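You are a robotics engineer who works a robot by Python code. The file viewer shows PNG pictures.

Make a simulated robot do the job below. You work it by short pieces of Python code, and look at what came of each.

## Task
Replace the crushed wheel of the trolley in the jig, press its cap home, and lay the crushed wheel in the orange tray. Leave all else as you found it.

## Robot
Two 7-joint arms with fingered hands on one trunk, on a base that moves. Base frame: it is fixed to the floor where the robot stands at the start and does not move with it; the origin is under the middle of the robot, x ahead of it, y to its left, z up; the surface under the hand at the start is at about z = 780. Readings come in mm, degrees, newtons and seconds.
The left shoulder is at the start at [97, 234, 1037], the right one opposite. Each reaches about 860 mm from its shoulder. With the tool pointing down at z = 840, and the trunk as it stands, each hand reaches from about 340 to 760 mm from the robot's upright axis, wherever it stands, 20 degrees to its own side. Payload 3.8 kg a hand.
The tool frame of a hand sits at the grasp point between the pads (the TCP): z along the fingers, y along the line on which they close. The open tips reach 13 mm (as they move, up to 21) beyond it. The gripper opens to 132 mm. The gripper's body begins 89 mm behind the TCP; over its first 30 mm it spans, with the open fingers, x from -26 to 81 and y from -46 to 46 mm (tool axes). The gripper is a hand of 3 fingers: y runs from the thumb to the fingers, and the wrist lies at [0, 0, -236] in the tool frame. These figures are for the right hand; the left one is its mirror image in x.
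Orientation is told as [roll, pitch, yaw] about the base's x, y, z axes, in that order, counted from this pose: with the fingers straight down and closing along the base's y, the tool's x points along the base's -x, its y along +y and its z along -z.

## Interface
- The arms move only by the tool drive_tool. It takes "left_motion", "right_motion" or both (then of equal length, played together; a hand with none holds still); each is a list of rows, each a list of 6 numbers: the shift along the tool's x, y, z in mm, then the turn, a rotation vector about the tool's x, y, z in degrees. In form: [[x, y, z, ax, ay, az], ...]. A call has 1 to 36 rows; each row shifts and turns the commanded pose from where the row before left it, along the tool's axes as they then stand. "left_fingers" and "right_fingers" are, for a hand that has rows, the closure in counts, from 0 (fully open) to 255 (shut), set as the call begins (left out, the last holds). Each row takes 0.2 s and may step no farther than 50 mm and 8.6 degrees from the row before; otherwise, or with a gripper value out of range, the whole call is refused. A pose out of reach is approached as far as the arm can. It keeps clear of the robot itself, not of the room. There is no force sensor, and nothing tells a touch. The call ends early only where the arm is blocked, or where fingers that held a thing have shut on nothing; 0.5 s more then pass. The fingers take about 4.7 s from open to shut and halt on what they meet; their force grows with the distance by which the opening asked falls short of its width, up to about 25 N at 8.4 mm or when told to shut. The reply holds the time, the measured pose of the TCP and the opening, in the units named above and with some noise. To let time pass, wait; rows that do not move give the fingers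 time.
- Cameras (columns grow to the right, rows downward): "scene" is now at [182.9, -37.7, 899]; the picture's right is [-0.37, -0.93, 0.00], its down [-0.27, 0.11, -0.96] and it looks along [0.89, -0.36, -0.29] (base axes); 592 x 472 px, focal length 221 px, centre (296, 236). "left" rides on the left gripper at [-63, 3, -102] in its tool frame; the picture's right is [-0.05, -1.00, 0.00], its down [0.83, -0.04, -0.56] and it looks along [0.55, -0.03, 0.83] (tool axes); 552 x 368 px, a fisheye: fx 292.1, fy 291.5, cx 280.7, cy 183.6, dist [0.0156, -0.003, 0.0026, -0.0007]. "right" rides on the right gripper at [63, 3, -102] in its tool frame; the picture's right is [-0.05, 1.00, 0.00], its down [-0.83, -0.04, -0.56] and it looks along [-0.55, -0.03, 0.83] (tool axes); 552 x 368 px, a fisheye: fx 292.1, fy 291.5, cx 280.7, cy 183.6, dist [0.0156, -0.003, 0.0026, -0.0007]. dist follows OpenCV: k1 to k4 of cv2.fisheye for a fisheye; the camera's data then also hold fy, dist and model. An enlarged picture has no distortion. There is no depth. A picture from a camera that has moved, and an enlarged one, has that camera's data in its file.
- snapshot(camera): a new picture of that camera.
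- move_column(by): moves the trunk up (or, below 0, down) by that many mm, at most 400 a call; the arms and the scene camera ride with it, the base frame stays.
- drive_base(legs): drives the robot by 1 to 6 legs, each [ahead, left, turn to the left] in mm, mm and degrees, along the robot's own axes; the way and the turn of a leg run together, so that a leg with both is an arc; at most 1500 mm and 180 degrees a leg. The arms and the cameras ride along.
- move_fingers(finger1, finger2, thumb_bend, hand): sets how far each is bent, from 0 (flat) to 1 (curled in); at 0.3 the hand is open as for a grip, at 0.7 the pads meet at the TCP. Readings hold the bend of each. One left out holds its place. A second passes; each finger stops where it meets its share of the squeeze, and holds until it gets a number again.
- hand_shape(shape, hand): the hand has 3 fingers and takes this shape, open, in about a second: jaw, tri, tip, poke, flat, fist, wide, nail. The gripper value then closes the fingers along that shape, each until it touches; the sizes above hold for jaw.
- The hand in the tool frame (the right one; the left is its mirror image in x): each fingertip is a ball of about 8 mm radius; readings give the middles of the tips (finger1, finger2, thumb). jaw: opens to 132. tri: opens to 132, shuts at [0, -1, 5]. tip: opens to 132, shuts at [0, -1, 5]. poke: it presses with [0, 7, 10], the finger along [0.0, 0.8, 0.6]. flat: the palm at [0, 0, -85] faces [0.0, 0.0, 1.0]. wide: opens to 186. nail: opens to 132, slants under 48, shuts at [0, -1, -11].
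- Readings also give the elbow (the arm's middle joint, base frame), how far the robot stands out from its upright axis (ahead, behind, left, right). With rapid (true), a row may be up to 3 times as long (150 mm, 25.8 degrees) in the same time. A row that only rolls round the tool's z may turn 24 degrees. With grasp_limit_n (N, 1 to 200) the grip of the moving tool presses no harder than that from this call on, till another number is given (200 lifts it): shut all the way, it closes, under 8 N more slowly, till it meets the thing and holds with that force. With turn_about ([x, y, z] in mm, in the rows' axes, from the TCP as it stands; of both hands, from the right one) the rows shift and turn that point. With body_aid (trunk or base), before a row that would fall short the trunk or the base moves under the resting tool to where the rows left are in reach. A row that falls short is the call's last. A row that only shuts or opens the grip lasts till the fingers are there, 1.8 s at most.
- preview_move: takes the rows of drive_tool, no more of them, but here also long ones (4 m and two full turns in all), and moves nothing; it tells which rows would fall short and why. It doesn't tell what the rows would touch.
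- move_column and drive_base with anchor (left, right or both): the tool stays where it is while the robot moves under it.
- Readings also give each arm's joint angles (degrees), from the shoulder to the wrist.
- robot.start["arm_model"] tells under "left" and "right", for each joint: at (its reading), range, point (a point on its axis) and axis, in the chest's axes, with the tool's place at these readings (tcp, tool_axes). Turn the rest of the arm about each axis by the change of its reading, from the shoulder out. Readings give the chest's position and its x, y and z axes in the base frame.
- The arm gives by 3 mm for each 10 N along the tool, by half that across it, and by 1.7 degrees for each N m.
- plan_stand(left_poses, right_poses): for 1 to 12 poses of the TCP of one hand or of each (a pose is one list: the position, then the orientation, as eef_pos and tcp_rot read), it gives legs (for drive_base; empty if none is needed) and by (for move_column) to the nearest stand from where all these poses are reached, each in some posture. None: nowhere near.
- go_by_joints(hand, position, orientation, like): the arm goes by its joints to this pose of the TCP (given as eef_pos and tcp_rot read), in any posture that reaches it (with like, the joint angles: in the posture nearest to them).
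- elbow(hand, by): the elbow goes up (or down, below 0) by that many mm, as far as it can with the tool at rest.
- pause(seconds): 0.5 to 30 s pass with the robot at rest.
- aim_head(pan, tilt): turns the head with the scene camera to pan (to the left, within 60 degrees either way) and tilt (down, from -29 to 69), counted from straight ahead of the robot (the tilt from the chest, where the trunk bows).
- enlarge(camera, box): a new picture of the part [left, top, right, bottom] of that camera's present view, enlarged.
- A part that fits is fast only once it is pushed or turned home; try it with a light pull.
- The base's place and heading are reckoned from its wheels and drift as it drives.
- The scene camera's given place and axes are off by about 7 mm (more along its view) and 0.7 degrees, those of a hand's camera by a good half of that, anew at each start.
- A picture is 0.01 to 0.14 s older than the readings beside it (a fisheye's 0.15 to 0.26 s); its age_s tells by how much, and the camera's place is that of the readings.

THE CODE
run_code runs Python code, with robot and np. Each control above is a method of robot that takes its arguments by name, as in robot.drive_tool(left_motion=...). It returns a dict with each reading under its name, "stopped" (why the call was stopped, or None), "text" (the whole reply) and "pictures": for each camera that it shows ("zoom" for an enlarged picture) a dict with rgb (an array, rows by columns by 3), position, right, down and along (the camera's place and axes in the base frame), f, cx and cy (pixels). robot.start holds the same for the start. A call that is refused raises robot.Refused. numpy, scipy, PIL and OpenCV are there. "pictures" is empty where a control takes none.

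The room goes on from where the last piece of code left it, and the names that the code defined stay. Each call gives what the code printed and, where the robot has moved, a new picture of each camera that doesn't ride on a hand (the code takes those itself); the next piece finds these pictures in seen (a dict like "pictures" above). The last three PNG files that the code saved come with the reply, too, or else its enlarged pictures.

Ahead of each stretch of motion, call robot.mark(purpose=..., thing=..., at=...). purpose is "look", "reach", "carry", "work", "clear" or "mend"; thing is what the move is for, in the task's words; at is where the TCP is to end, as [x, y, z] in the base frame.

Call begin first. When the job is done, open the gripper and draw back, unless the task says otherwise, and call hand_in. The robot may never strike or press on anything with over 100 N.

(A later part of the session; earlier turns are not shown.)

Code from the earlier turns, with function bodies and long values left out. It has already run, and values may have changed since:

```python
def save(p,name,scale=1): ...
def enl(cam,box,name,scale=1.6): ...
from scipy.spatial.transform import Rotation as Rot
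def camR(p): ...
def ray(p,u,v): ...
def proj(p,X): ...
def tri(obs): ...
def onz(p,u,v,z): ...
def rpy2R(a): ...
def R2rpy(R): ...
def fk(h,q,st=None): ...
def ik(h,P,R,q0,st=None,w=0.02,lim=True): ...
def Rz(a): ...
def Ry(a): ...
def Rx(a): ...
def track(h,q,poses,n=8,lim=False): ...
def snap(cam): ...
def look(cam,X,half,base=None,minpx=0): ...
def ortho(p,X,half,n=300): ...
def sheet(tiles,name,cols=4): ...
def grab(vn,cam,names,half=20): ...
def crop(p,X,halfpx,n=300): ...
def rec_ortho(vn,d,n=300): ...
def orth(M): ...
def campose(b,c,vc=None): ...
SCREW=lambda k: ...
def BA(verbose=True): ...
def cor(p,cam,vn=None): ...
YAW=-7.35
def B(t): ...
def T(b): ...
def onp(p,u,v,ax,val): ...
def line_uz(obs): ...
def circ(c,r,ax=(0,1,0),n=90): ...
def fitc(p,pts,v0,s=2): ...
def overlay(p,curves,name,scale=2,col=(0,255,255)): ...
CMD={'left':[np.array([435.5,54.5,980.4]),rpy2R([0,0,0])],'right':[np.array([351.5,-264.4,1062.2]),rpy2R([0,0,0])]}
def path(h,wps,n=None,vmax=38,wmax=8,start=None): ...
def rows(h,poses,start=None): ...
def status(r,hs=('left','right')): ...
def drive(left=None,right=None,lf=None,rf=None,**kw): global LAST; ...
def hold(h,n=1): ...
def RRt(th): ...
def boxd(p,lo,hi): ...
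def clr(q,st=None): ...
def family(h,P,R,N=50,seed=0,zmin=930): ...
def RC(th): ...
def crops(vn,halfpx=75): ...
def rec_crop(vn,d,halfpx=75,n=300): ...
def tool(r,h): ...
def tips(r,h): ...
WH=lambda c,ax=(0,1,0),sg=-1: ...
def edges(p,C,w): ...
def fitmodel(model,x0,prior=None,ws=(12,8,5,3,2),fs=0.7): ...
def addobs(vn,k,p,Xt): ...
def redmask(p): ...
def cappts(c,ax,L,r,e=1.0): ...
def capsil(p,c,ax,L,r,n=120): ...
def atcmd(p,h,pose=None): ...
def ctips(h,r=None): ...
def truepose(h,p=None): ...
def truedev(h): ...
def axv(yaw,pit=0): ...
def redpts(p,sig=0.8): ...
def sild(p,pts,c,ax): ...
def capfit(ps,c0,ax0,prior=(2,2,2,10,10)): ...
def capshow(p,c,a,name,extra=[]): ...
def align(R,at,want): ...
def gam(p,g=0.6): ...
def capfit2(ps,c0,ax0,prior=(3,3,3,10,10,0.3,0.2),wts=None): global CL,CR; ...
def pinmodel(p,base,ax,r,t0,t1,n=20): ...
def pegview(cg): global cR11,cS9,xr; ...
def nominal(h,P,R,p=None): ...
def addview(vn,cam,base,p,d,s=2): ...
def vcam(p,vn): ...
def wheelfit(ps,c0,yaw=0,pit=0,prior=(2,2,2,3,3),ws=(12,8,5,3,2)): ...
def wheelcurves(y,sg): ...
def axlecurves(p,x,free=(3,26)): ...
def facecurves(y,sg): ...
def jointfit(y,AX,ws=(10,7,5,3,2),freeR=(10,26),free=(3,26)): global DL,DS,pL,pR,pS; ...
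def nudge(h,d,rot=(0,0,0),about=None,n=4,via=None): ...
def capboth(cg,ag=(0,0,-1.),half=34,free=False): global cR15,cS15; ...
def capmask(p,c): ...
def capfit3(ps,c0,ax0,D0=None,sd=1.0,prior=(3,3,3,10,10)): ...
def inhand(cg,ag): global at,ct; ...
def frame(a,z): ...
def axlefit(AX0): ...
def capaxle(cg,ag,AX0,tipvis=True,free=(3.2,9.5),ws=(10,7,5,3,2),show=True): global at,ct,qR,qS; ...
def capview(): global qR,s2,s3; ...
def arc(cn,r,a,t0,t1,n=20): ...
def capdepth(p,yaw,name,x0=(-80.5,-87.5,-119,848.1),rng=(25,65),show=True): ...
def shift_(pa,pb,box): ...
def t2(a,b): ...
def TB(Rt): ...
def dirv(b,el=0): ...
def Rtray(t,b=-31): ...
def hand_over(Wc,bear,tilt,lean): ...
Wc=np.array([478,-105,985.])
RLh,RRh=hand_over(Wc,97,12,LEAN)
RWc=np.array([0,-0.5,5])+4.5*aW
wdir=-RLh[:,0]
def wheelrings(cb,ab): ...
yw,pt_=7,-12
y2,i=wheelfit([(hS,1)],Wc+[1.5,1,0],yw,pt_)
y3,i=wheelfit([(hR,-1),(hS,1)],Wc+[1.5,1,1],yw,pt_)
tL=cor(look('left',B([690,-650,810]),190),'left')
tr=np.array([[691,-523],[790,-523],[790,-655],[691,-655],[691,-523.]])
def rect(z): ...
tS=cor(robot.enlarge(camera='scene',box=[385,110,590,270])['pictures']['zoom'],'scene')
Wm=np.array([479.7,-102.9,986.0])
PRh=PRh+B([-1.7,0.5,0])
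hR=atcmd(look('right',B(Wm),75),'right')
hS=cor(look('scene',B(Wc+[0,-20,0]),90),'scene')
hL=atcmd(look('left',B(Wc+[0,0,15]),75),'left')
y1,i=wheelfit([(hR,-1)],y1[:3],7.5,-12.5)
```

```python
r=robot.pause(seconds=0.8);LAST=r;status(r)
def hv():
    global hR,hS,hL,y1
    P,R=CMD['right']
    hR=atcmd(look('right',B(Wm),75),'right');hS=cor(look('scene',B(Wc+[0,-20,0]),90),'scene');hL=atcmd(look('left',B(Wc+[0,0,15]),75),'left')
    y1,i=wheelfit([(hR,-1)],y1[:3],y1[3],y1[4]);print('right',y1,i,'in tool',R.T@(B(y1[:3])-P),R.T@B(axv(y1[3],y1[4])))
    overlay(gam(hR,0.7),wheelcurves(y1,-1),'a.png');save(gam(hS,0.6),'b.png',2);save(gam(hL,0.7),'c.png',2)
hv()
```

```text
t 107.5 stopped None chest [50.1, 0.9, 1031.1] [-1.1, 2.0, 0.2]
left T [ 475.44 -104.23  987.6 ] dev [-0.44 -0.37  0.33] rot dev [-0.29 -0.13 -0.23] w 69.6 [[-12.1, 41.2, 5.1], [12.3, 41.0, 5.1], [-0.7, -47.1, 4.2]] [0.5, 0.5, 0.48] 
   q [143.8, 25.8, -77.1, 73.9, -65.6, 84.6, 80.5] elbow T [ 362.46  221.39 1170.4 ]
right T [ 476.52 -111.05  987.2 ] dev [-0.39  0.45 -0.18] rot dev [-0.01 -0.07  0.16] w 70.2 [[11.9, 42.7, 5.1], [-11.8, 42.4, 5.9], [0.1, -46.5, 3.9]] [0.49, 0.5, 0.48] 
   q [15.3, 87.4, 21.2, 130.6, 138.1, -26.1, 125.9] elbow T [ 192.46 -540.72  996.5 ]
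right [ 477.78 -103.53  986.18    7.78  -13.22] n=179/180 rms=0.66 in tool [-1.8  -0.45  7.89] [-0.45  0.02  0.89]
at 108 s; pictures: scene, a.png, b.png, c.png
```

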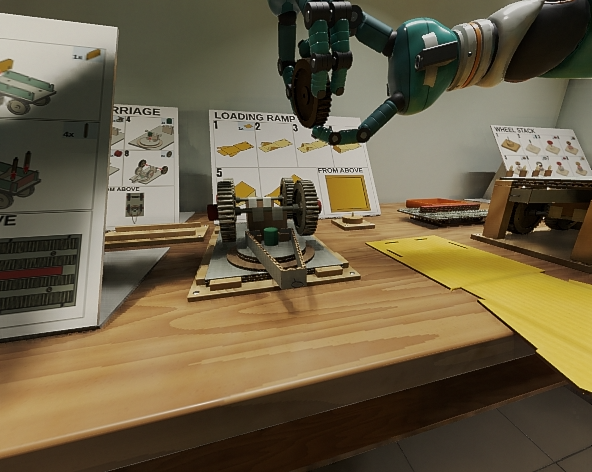

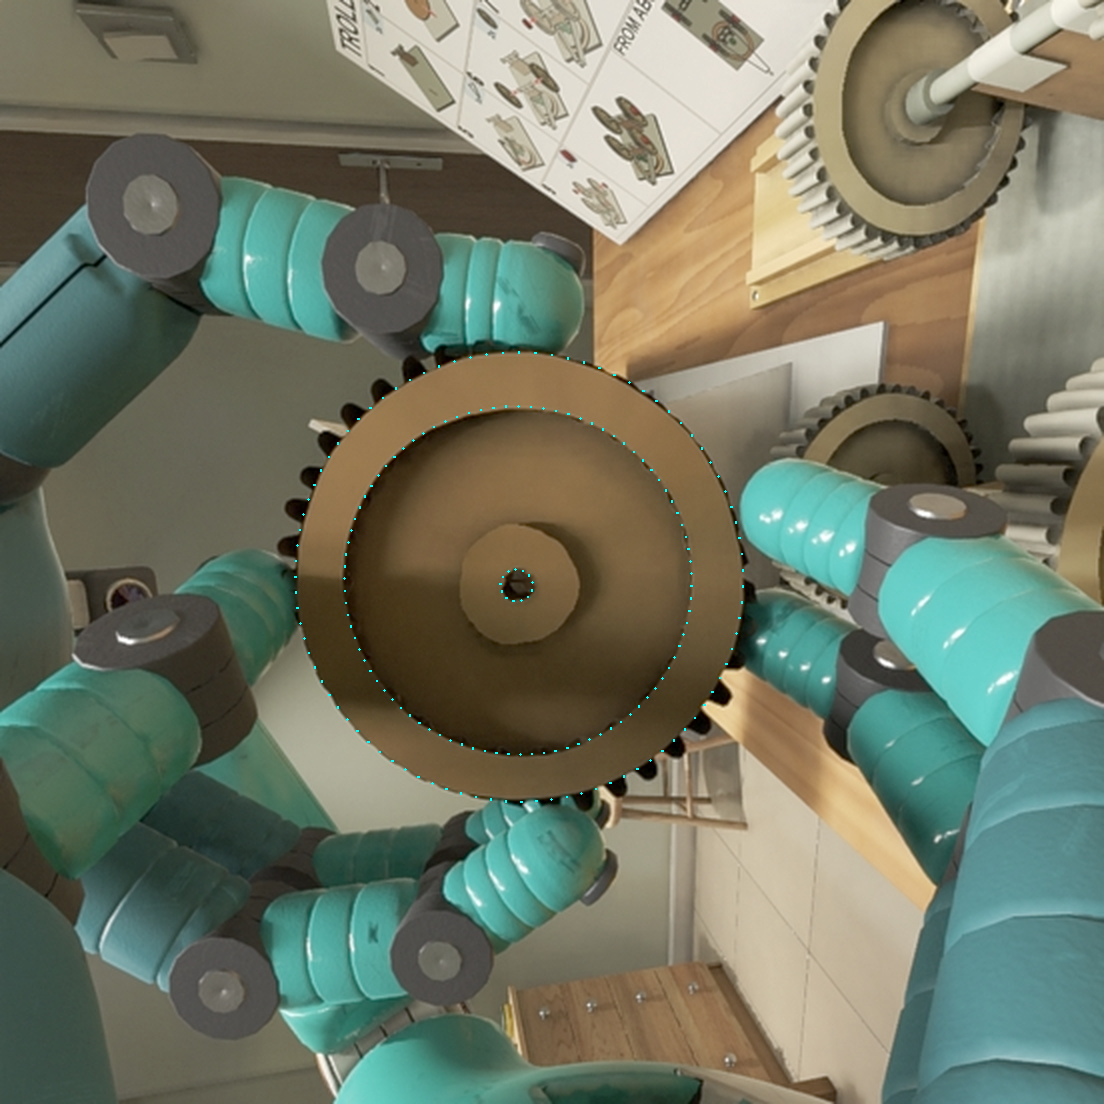

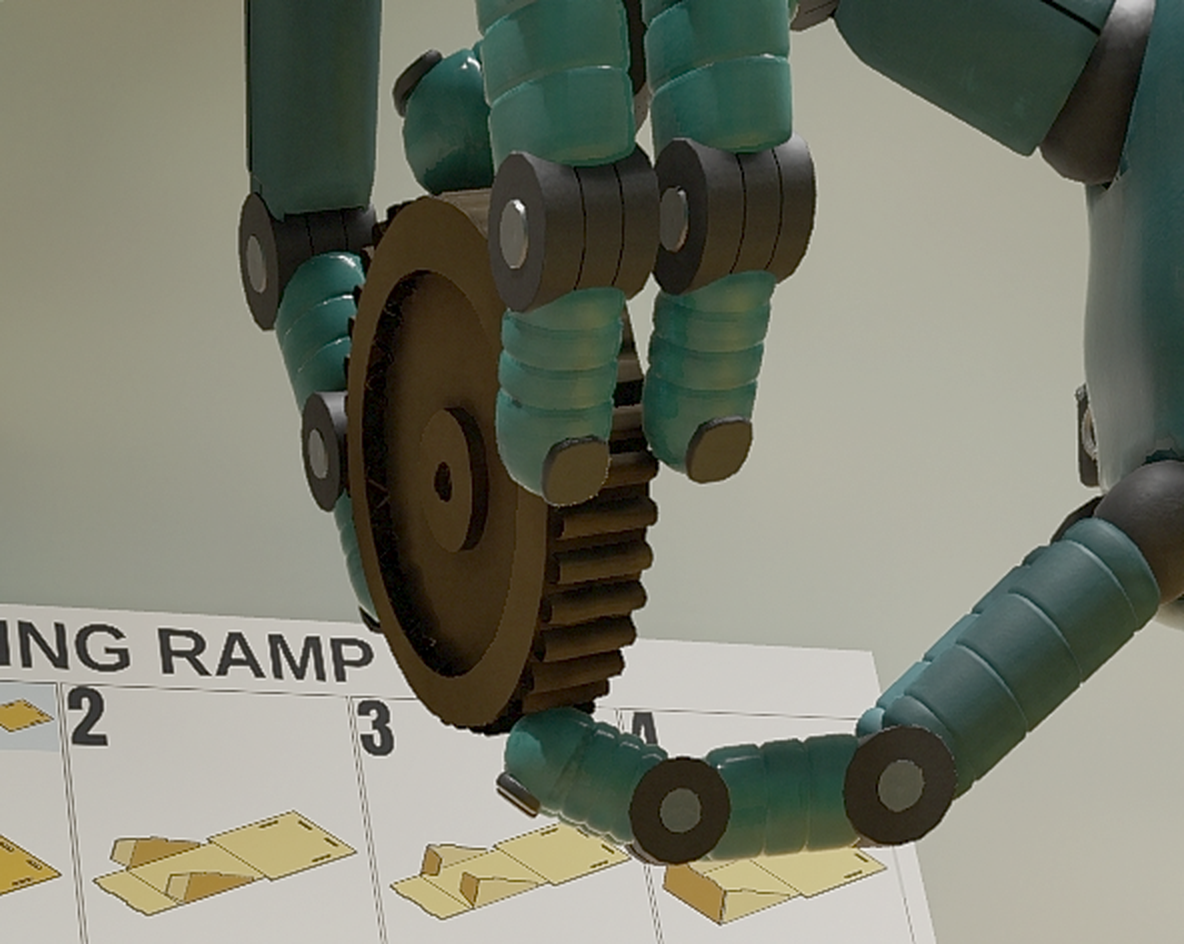

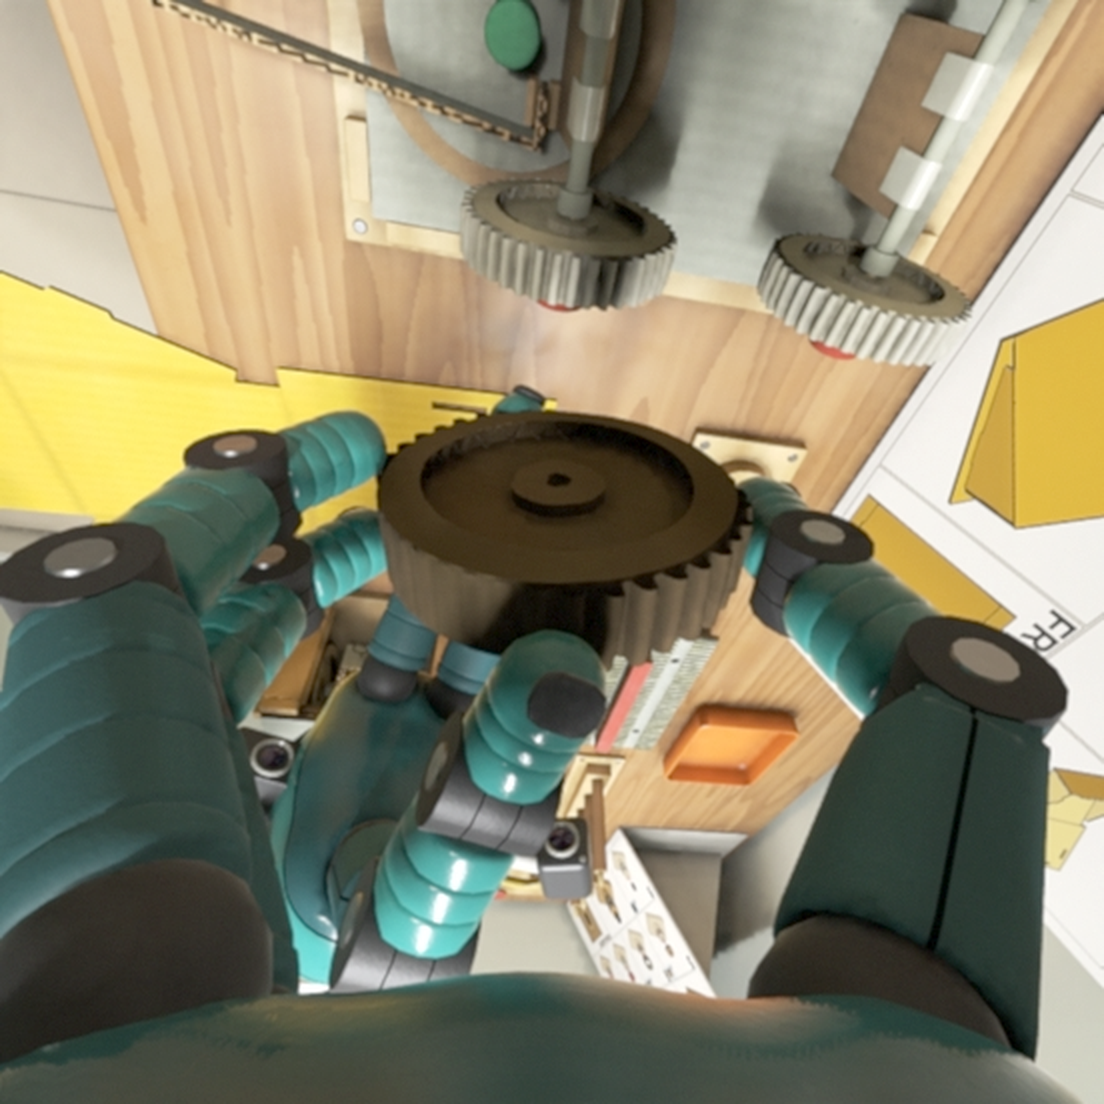

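```python
robot.mark(purpose='clear',thing='crushed wheel',at=list(map(float,CMD['left'][0])))
r=drive(left=hold('left',1),lf=62);status(r,['right'])
hv()
```

```text
t 109.1 stopped None chest [50.1, 0.9, 1031.1] [-1.1, 2.0, 0.2]
left T [ 475.54 -104.22  987.2 ] dev [-0.34 -0.36 -0.07] rot dev [-0.09 -0.11 -0.23] w 97.6 [[-11.8, 58.4, 6.0], [11.9, 58.1, 5.1], [-0.3, -60.0, 4.2]] [0.4, 0.4, 0.41] 
   q [143.8, 25.8, -77.2, 73.9, -65.6, 84.6, 80.6] elbow T [ 362.46  221.39 1170.4 ]
t 109.1 stopped None chest [50.1, 0.9, 1031.1] [-1.1, 2.0, 0.2]
right T [ 476.54 -111.15  987.4 ] dev [-0.37  0.35  0.02] rot dev [-0.01 -0.07  0.16] w 70.2 [[11.9, 42.7, 5.1], [-11.8, 42.4, 5.9], [0.1, -46.5, 3.9]] [0.5, 0.5, 0.48] 
   q [15.3, 87.4, 21.3, 130.6, 138.1, -26.1, 125.9] elbow T [ 192.46 -540.72  996.5 ]
right [ 477.79 -103.6   986.37    7.15  -13.14] n=176/180 rms=0.70 in tool [-1.76 -0.62  7.8 ] [-0.44  0.02  0.9 ]
at 109 s; pictures: scene, a.png, b.png, c.png
```

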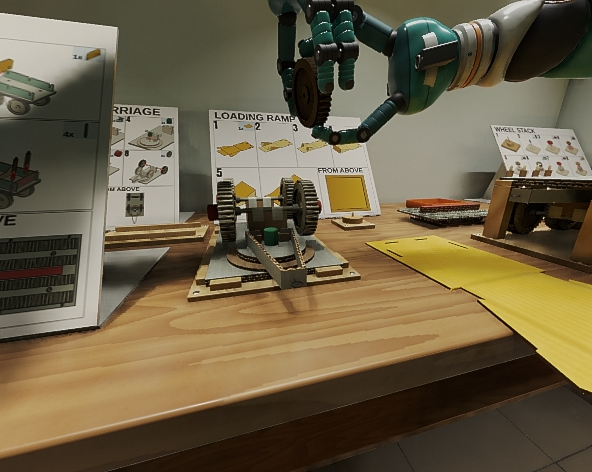

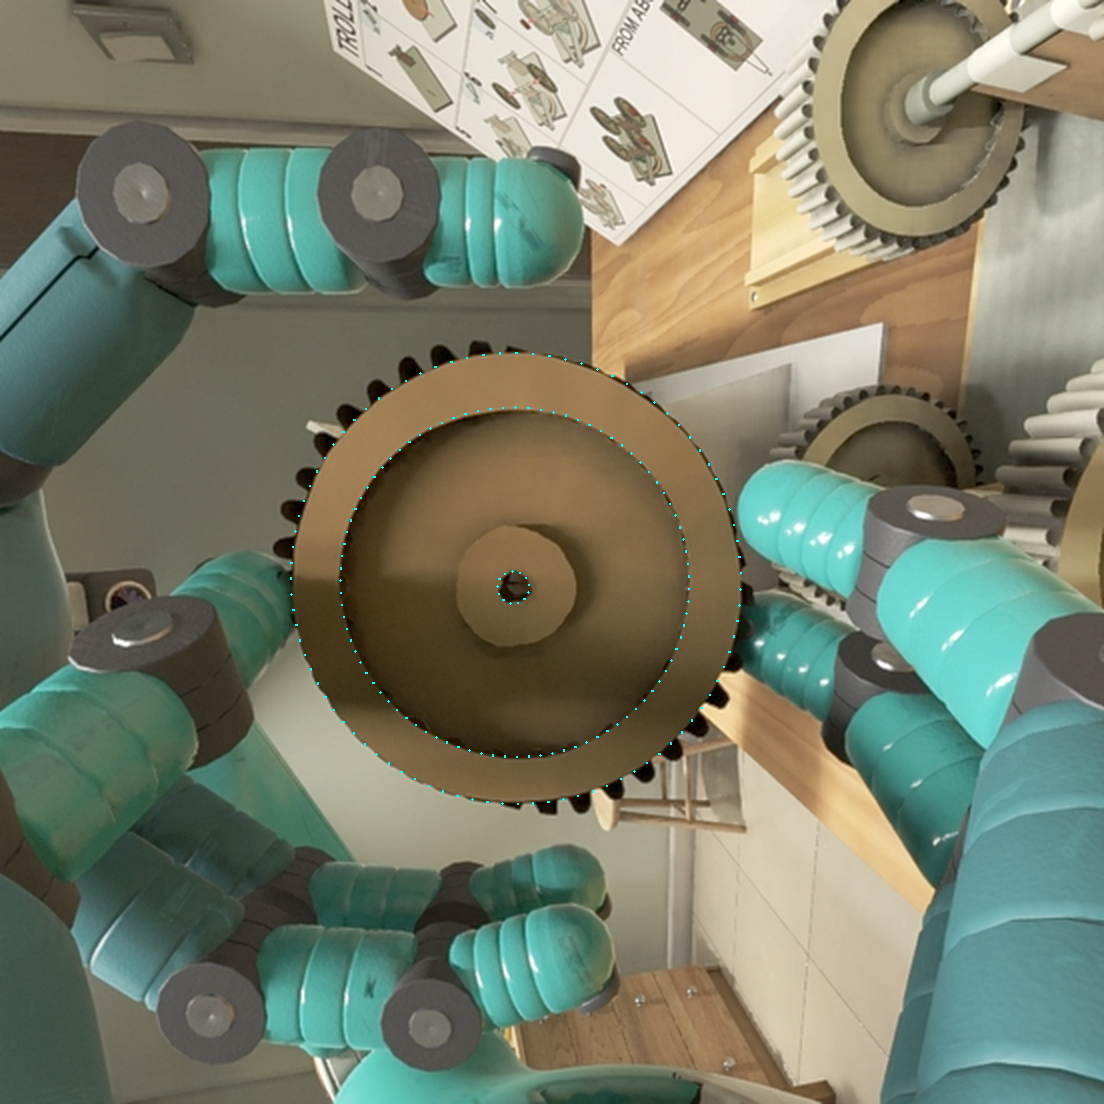

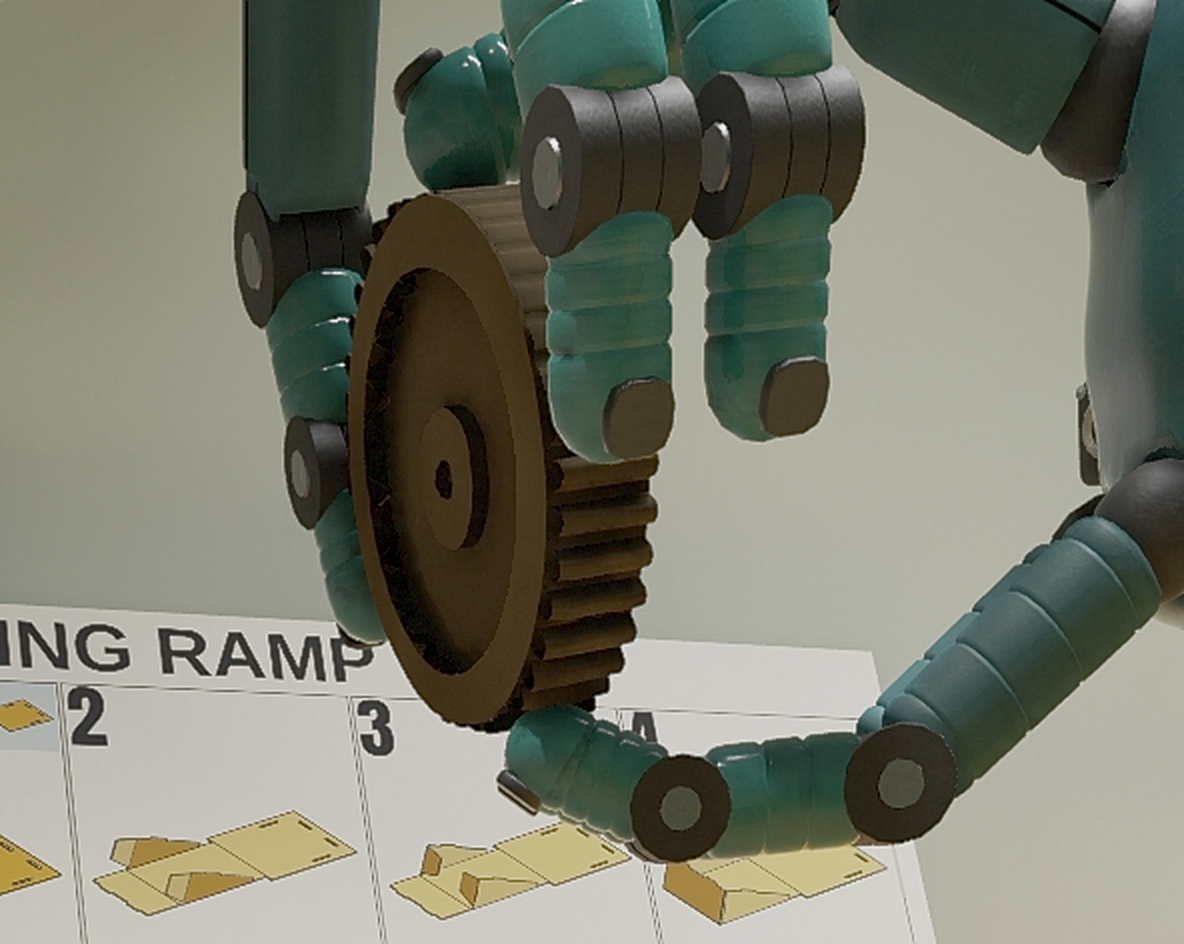

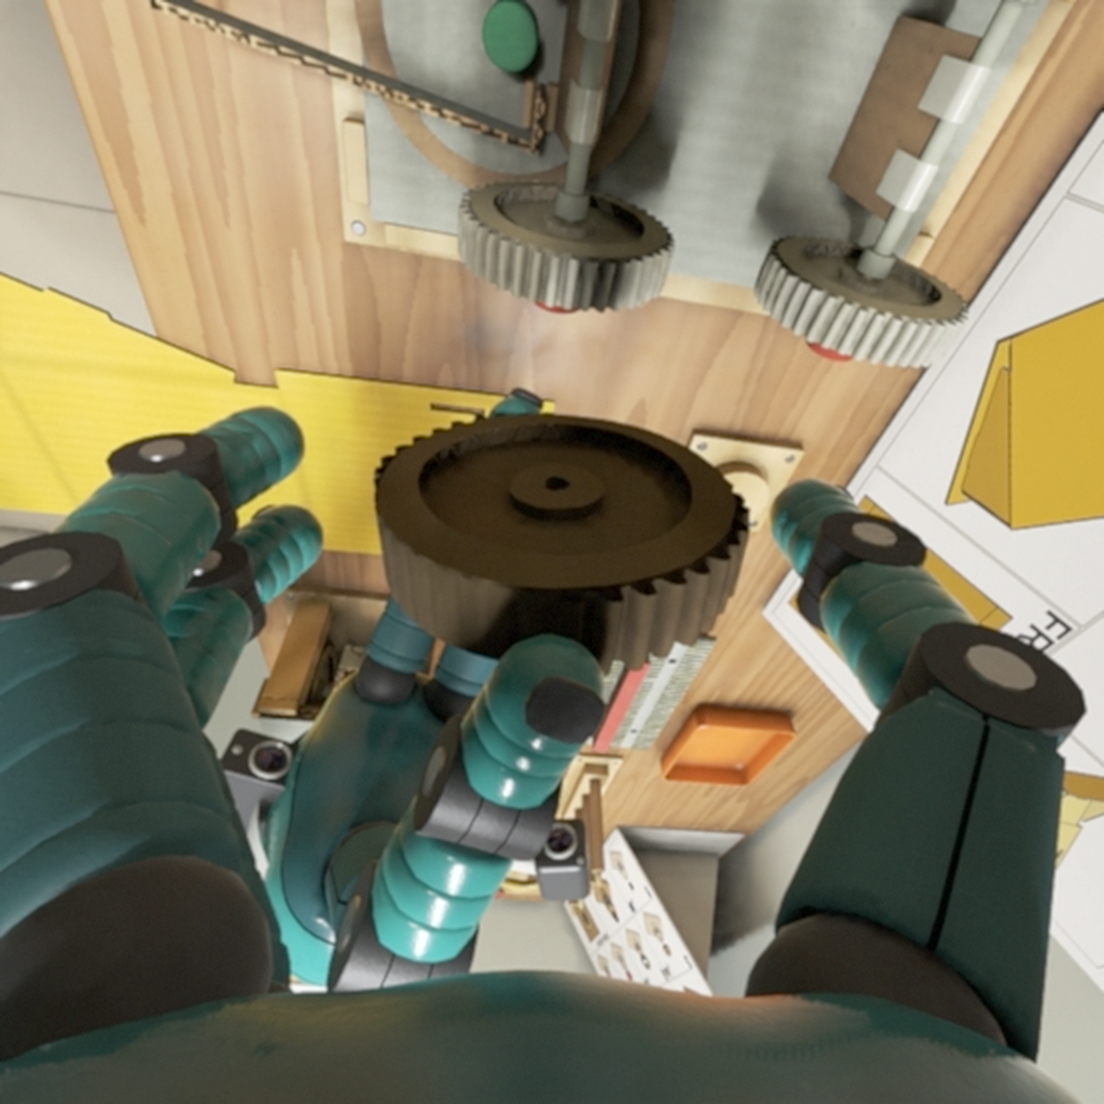

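```python
P,R=CMD['right'];RWc=R.T@(B(y1[:3])-P);RWa=R.T@B(axv(y1[3],y1[4]-(-0.5)))
TRAY=np.array([739.5,-587,782.])
Rt=align(Rtray(26,-29),RWa,[0,0,-1.]);print(R2rpy(Rt))
Pab=B(TRAY+[0,0,62])-Rt@RWc
mix=lambda A,Bm,k:Rot.from_matrix(A).__mul__(Rot.from_rotvec(k*Rot.from_matrix(A.T@Bm).as_rotvec())).as_matrix()
pr=path('right',[(P-wdir*62,R),(B([560,-330,985]),mix(R,Rt,0.42)),(B([705,-555,925]),mix(R,Rt,0.97)),(Pab,Rt)],vmax=38,wmax=7.5)
PL,RLc=CMD['left'];Rrest=rpy2R([0,0,62+YAW]);Prest=B([390,5,1060])
pl=path('left',[(PL+B([-5,40,0]),RLc),(Prest,Rrest)],n=12)
print(len(pr),len(pl))
print(robot.preview_move(left_motion=rows('left',pl+[pl[-1]]*(len(pr)-len(pl)+1)),right_motion=rows('right',pr+[(Pab-[0,0,50],Rt)]))['text'])
q=np.array(LAST['right_joint angles'])
for p_,r_ in pr:
    q,e=ik('right',p_,r_,q,LAST);print(T(p_).round(0),q.round(0),round(e,1),clr(q,LAST),T(fk('right',q,LAST)[2][3]).round(0),'cam',T(p_+r_@[81,0,-95]).round(0),'wr',T(p_-r_[:,2]*236).round(0))
q=np.array(LAST['left_joint angles'])
for p_,r_ in pl[1::2]:
    q,e=ik('left',p_,r_,q,LAST);print(T(p_).round(0),q.round(0),round(e,1),T(fk('left',q,LAST)[2][3]).round(0),'cam',T(p_+r_@[-81,0,-95]).round(0))
```

```text
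[ -0.71  26.15 143.34]
18 12
every row is in reach
left fingertips at the last pose, as now bent (base frame): [[348.0, -2.0, 1054.0], [334.0, -21.0, 1054.0], [436.0, -79.0, 1055.0]]
right fingertips at the last pose, as now bent (base frame): [[642.0, -717.0, 803.0], [625.0, -704.0, 792.0], [685.0, -640.0, 799.0]]
[ 478. -120.  989.] [ 14.  86.  24. 130. 138. -28. 126.] 0.0 (172, 130, 172) [ 186. -542.  992.] cam [ 523. -233. 1014.] wr [ 401. -338. 1033.]
[ 482. -142.  993.] [ 11.  84.  29. 127. 138. -34. 126.] 0.0 (169, 131, 176) [ 175. -544.  984.] cam [ 527. -256. 1019.] wr [ 404. -360. 1041.]
[ 491. -175.  995.] [  7.  83.  35. 123. 138. -41. 126.] 0.0 (176, 138, 184) [ 165. -546.  985.] cam [ 534. -288. 1027.] wr [ 409. -388. 1055.]
[ 504. -211.  995.] [  4.  84.  41. 118. 136. -48. 128.] 0.0 (192, 152, 194) [ 160. -548.  994.] cam [ 544. -322. 1036.] wr [ 416. -415. 1074.]
[ 519. -245.  993.] [  2.  86.  45. 113. 132. -54. 129.] 0.0 (214, 168, 202) [ 161. -549. 1010.] cam [ 555. -353. 1045.] wr [ 424. -435. 1096.]
[ 536. -278.  989.] [  0.  90.  48. 108. 129. -59. 130.] 0.0 (234, 185, 210) [ 166. -548. 1027.] cam [ 568. -381. 1053.] wr [ 435. -451. 1116.]
[ 554. -311.  984.] [ -1.  93.  49. 102. 125. -63. 130.] 0.0 (249, 199, 217) [ 174. -545. 1045.] cam [ 583. -407. 1059.] wr [ 448. -463. 1131.]
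[ 572. -344.  978.] [ -2.  97.  48.  97. 122. -66. 129.] 0.0 (261, 213, 225) [ 184. -541. 1063.] cam [ 599. -432. 1062.] wr [ 464. -474. 1143.]
[ 591. -376.  971.] [ -3. 101.  46.  91. 120. -67. 127.] 0.0 (270, 227, 234) [ 195. -534. 1082.] cam [ 616. -456. 1064.] wr [ 481. -483. 1151.]
[ 610. -407.  964.] [ -4. 106.  44.  85. 118. -67. 124.] 0.0 (277, 242, 246) [ 208. -525. 1102.] cam [ 634. -478. 1064.] wr [ 501. -490. 1156.]
[ 630. -438.  956.] [ -7. 112.  41.  78. 119. -65. 121.] 0.0 (281, 259, 259) [ 224. -511. 1124.] cam [ 653. -499. 1062.] wr [ 521. -496. 1158.]
[ 650. -469.  947.] [-12. 118.  38.  71. 121. -63. 118.] 0.0 (284, 273, 270) [ 245. -493. 1142.] cam [ 673. -520. 1059.] wr [ 544. -502. 1155.]
[ 670. -499.  935.] [-20. 124.  38.  62. 124. -60. 114.] 0.0 (284, 272, 275) [ 270. -471. 1152.] cam [ 693. -540. 1050.] wr [ 566. -508. 1147.]
[ 689. -527.  919.] [-30. 131.  38.  52. 129. -58. 109.] 0.0 (281, 264, 268) [ 298. -449. 1149.] cam [ 714. -559. 1038.] wr [ 590. -515. 1133.]
[ 708. -553.  900.] [-42. 137.  41.  39. 135. -58. 104.] 0.0 (274, 248, 246) [ 330. -425. 1128.] cam [ 734. -577. 1019.] wr [ 612. -522. 1113.]
[ 724. -572.  877.] [-61. 147.  51.  14. 141. -63.  94.] 0.4 (265, 210, 192) [ 367. -390. 1071.] cam [ 750. -591.  998.] wr [ 631. -530. 1090.]
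[ 734. -583.  859.] [-66. 147.  68.  13. 126. -61.  96.] 9.4 (250, 192, 179) [ 368. -390. 1059.] cam [ 761. -600.  980.] wr [ 642. -536. 1071.]
[ 738. -587.  852.] [-66. 147.  63.  14. 130. -59.  96.] 12.6 (244, 188, 177) [ 367. -391. 1057.] cam [ 764. -603.  973.] wr [ 645. -538. 1064.]
[471. -88. 990.] [144.  28. -77.  77. -65.  85.  80.] 0.0 [ 361.  236. 1175.] cam [ 461.   10. 1067.]
[ 453.  -59. 1004.] [144.  33. -75.  82. -64.  89.  75.] 0.0 [ 357.  258. 1184.] cam [ 454.   37. 1085.]
[ 434.  -36. 1021.] [145.  35. -74.  86. -62.  93.  70.] 0.0 [ 351.  271. 1194.] cam [ 447.   54. 1106.]
[ 416.  -18. 1037.] [147.  37. -72.  89. -61.  97.  64.] 0.0 [ 345.  280. 1203.] cam [ 440.   66. 1127.]
[ 398.   -2. 1053.] [148.  38. -70.  91. -59. 101.  59.] 0.0 [ 339.  286. 1212.] cam [ 432.   74. 1146.]
[ 390.    5. 1060.] [149.  39. -69.  92. -58. 103.  56.] 0.0 [ 337.  288. 1216.] cam [ 428.   77. 1155.]
at 109 s; pictures: scene
```

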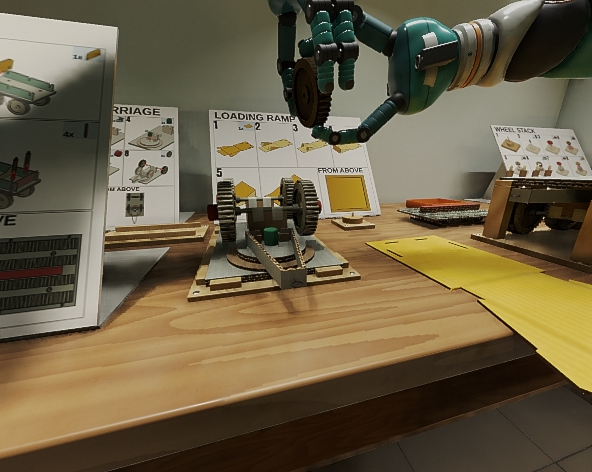

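```python
robot.mark(purpose='carry',thing='crushed wheel',at=list(map(float,Pab)))
r=drive(left=pl,right=pr,lf=0)
def tv(half=100):
    global tR,tS,tL
    P,R=CMD['right'];wc=P+R@RWc;wa=R@RWa
    tR=atcmd(look('right',B(TRAY+[0,0,20]),half),'right');tS=cor(robot.enlarge(camera='scene',box=[390,140,500,228])['pictures']['zoom'],'scene')
    overlay(gam(tR,0.8),[rect(801.3)]+wheelrings(wc,wa)[2:],'a.png');overlay(gam(tS,0.7),[rect(801.3)]+wheelrings(wc,wa)[1::2],'b.png')
    p=look('left',B(TRAY+[0,0,30]),120)
    if p is not None: tL=cor(p,'left');save(gam(tL,0.8),'c.png',2)
tv()
```

```text
t 114.2 stopped None chest [50.2, 0.9, 1030.9] [-1.1, 2.0, 0.2]
left T [ 392.08    5.   1059.3 ] dev [ 2.08  0.   -0.7 ] rot dev [-0.18 -0.13  0.05] w 131.6 [[-12.0, 73.5, 5.1], [11.7, 74.0, 6.1], [0.5, -75.2, 3.5]] [0.3, 0.3, 0.3] 
   q [148.4, 39.0, -69.0, 91.7, -58.7, 102.9, 56.3] elbow T [ 336.93  285.65 1209.  ]
right T [ 736.59 -585.78  853.1 ] dev [-0.94  0.94  1.33] rot dev [0.14 0.09 0.2 ] w 70.1 [[11.9, 42.7, 5.1], [-12.8, 40.4, 5.5], [0.1, -46.5, 3.9]] [0.5, 0.5, 0.48] 
   q [90.0, 74.1, -29.2, 34.3, 60.1, -75.9, 104.2] elbow T [ 367.38 -436.69 1016.6 ]
at 114 s; pictures: scene, a.png, b.png, c.png
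```

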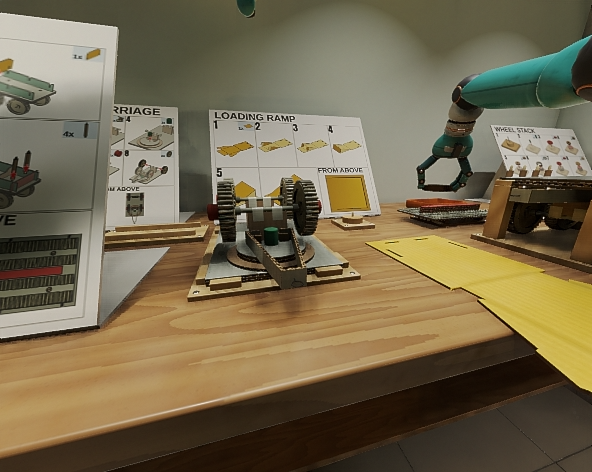

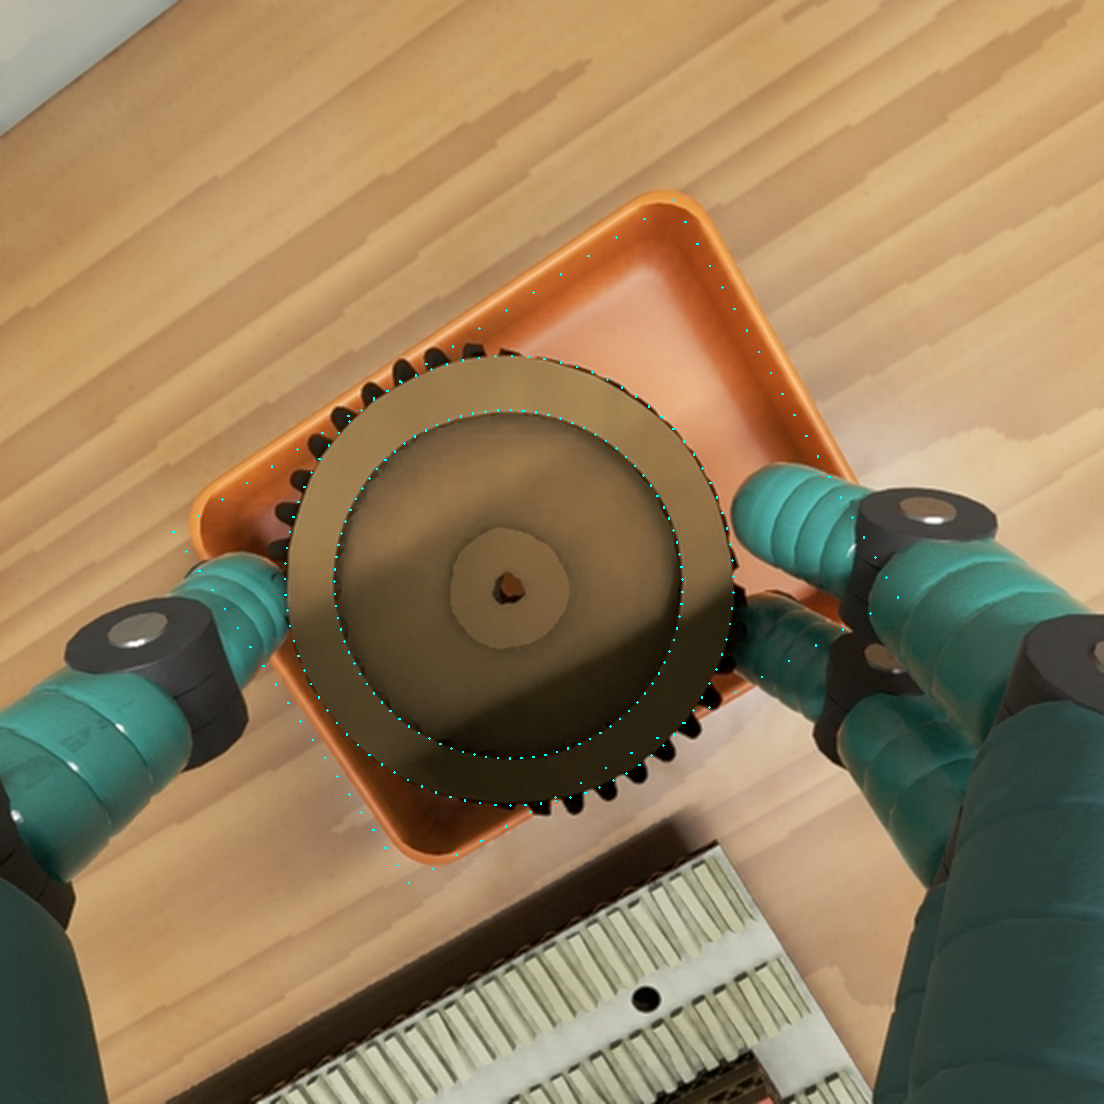

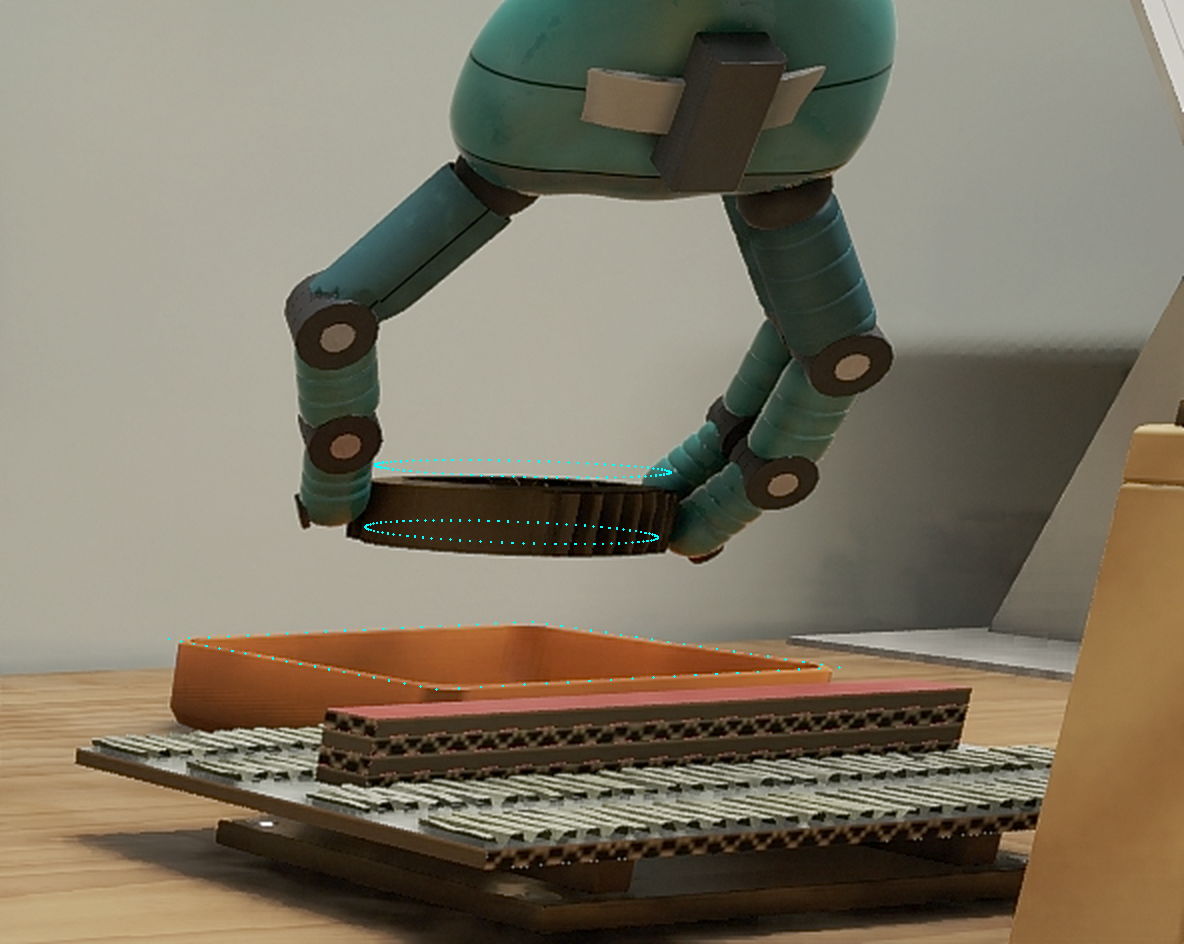

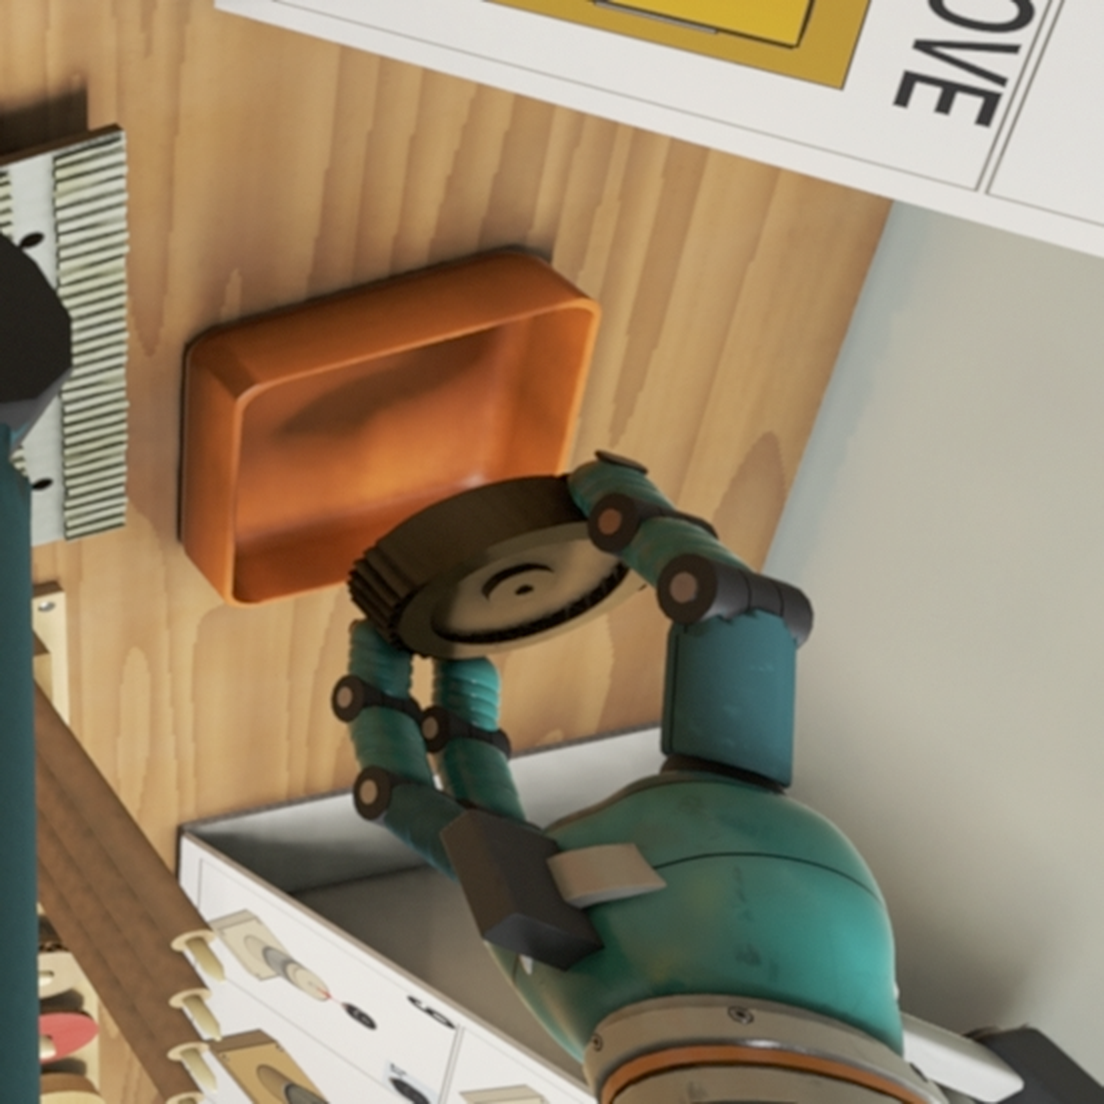

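```python
ZR=803.8
def sides(x,z,off=0):
    c=np.array([x[0],x[1]]);e1=dirv(x[2])[:2];e2=dirv(x[2]+90)[:2];a,b=x[3]-off,x[4]-off
    def L(p,q,n=25): return np.c_[np.linspace(c+e1*p[0]+e2*p[1],c+e1*q[0]+e2*q[1],n),np.full(n,z)]
    return [L((a,-55),(a,55)),L((-40,b),(5,b)),L((-22,-b),(38,-b)),L((-a,36),(-a,54),10),L((-a,-21),(-a,-10),8)]
for a in [(203,490),(645,195),(708,212),(860,484),(400,850),(275,665),(460,858),(530,817),(700,720),(752,689)]: print(a,onp(tR,a[0]/2,a[1]/2,2,ZR))
xt,i=fitmodel(lambda x:[(tR,C) for C in sides(x,ZR)],np.array([743.5,-592.5,0,51.5,65.5]),ws=(6,4,3,2));print(xt,i)
overlay(gam(tR,0.8),sides(xt,ZR)+sides(xt,ZR,2.8),'a.png')
def sd_in(X,x,wall=2.8,rc=8):
    d=np.c_[(X[:,:2]-x[:2])@dirv(x[2])[:2],(X[:,:2]-x[:2])@dirv(x[2]+90)[:2]];q=np.abs(d)-(np.array([x[3],x[4]])-wall-rc)
    return -(np.linalg.norm(np.maximum(q,0),axis=1)+np.minimum(q.max(1),0)-rc)
def handpts(op):
    S_=[]
    for tip,jt,nl in [((11.9,42.7+op,5.1),(12,60.5+op*0.7,-11),(0,7,4)),((-12.8,41.5+op,5.5),(-12.5,60+op*0.7,-10),(0,7,4)),((0,-46.5-op,3.9),(0,-46-op*0.7,-19),(0,-7,1))]:
        tip,jt=np.array(tip),np.array(jt)
        for k in np.linspace(0,1,4): S_.append(np.r_[tip+(jt-tip)*k,8])
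        S_.append(np.r_[tip+nl,4]);S_+= [np.r_[jt+[s*4,0,0],8.5] for s in (1,-1)]
    return np.array(S_)
def clear(du,dv,b,zc,op=5):
    R=align(Rtray(26,b),RWa,[0,0,-1.]);wc=np.array([xt[0]+du,xt[1]+dv,zc]);P=B(wc)-R@RWc;H=handpts(op);X=np.array([T(P+R@h[:3]) for h in H])
    s=sd_in(X,xt);up=np.maximum(X[:,2]-ZR,0);d=np.where(s>0,np.hypot(s,up),np.where(up>0,up,s))-H[:,3]
    return min(d.min(),sd_in(wc[None],xt)[0]-38.3),(X[:,2]-H[:,3]).min()
best=sorted([(clear(du,dv,b,797)[0],du,dv,b) for du in range(-4,8) for dv in range(-6,9) for b in range(-36,0,3)])[::-1]
print(best[:8],clear(*best[0][1:],797))
```

```text
(203, 490) [ 793.36 -535.33  803.8 ]
(645, 195) [ 793.27 -649.79  803.8 ]
(708, 212) [ 783.37 -659.11  803.8 ]
(860, 484) [ 717.87 -658.92  803.8 ]
(400, 850) [ 699.91 -526.86  803.8 ]
(275, 665) [ 752.17 -526.62  803.8 ]
(460, 858) [ 690.89 -538.01  803.8 ]
(530, 817) [ 690.92 -557.56  803.8 ]
(700, 720) [ 690.46 -603.01  803.8 ]
(752, 689) [ 690.6 -616.6  803.8]
[ 742.23 -592.5     0.06   49.21   64.01] n=89/93 rms=0.30
[(np.float64(1.3492699026109136), 6, 2, -21), (np.float64(1.1114583525336457), 7, 2, -21), (np.float64(0.5717734484116761), 6, 1, -21), (np.float64(0.5709448535443773), 7, 1, -21), (np.float64(0.3871740741897298), 5, 2, -21), (np.float64(0.3861592124200488), 5, 1, -21), (np.float64(0.3503109673044804), 7, 3, -21), (np.float64(0.349270443955362), 6, 3, -21)] (np.float64(1.3492699026109136), np.float64(785.6691567842033))
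at 114 s; pictures: a.png
```

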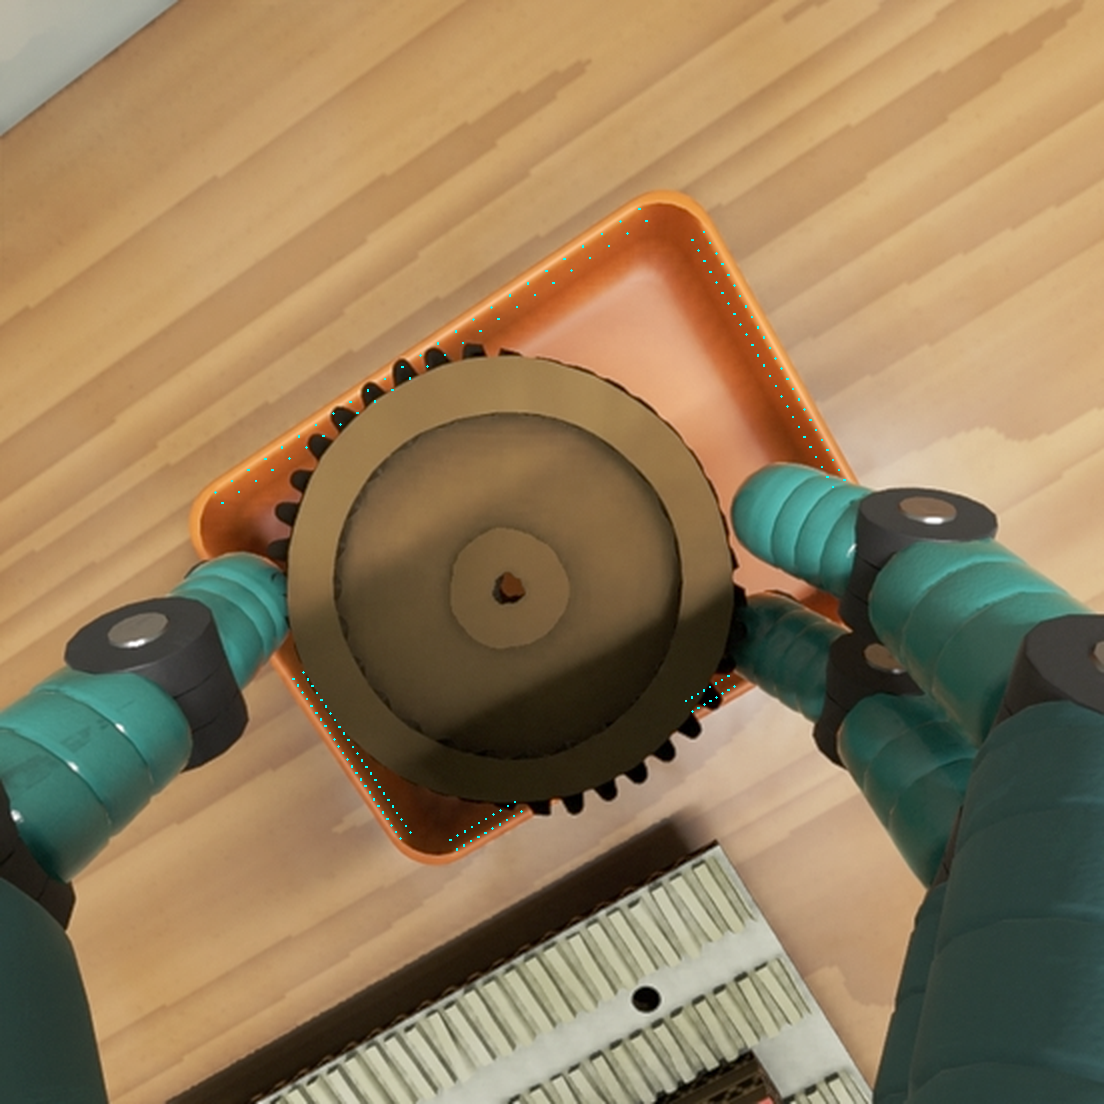

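```python
R0=align(Rtray(26,-21),RWa,[0,0,-1.]);f2=R0@(np.array([-12.8,41,5.5])-RWc);f2[2]=0;f2/=np.linalg.norm(f2)
Rt2=Rot.from_rotvec(np.radians(2.5)*np.cross(f2,[0,0,1.])).as_matrix()@R0
print('finger2 rise',((Rt2-R0)@(np.array([-12.8,41,5.5])-RWc))[2])
Pdn=B([xt[0]+5,xt[1]+2,795.0])-Rt2@RWc
pr=path('right',[(Pdn+[0,0,34],Rt2),(Pdn+[0,0,22],Rt2),(Pdn,Rt2)],n=9)
print(robot.preview_move(right_motion=rows('right',pr))['text'])
robot.mark(purpose='carry',thing='crushed wheel',at=list(map(float,Pdn)))
r=drive(right=pr)
tv(85)
save(gam(tR,0.8),'a.png',2);save(gam(tS,0.7),'b.png',2)
```

```text
finger2 rise 1.8787337589898823
every row is in reach
right fingertips at the last pose, as now bent (base frame): [[655.0, -723.0, 805.0], [637.0, -712.0, 795.0], [687.0, -641.0, 798.0]]
t 116.2 stopped None chest [50.2, 0.9, 1030.9] [-1.1, 2.0, 0.2]
right T [ 746.03 -588.6   803.6 ] dev [0.59 1.62 0.79] rot dev [-31.39   8.78 148.69] w 70.1 [[11.9, 42.7, 5.1], [-12.8, 40.4, 5.5], [0.1, -46.5, 3.9]] [0.5, 0.5, 0.48] 
   q [91.4, 68.8, -29.1, 22.8, 60.2, -69.3, 89.8] elbow T [ 385.34 -417.23 1006.4 ]
at 116 s; pictures: scene, c.png, a.png, b.png
```

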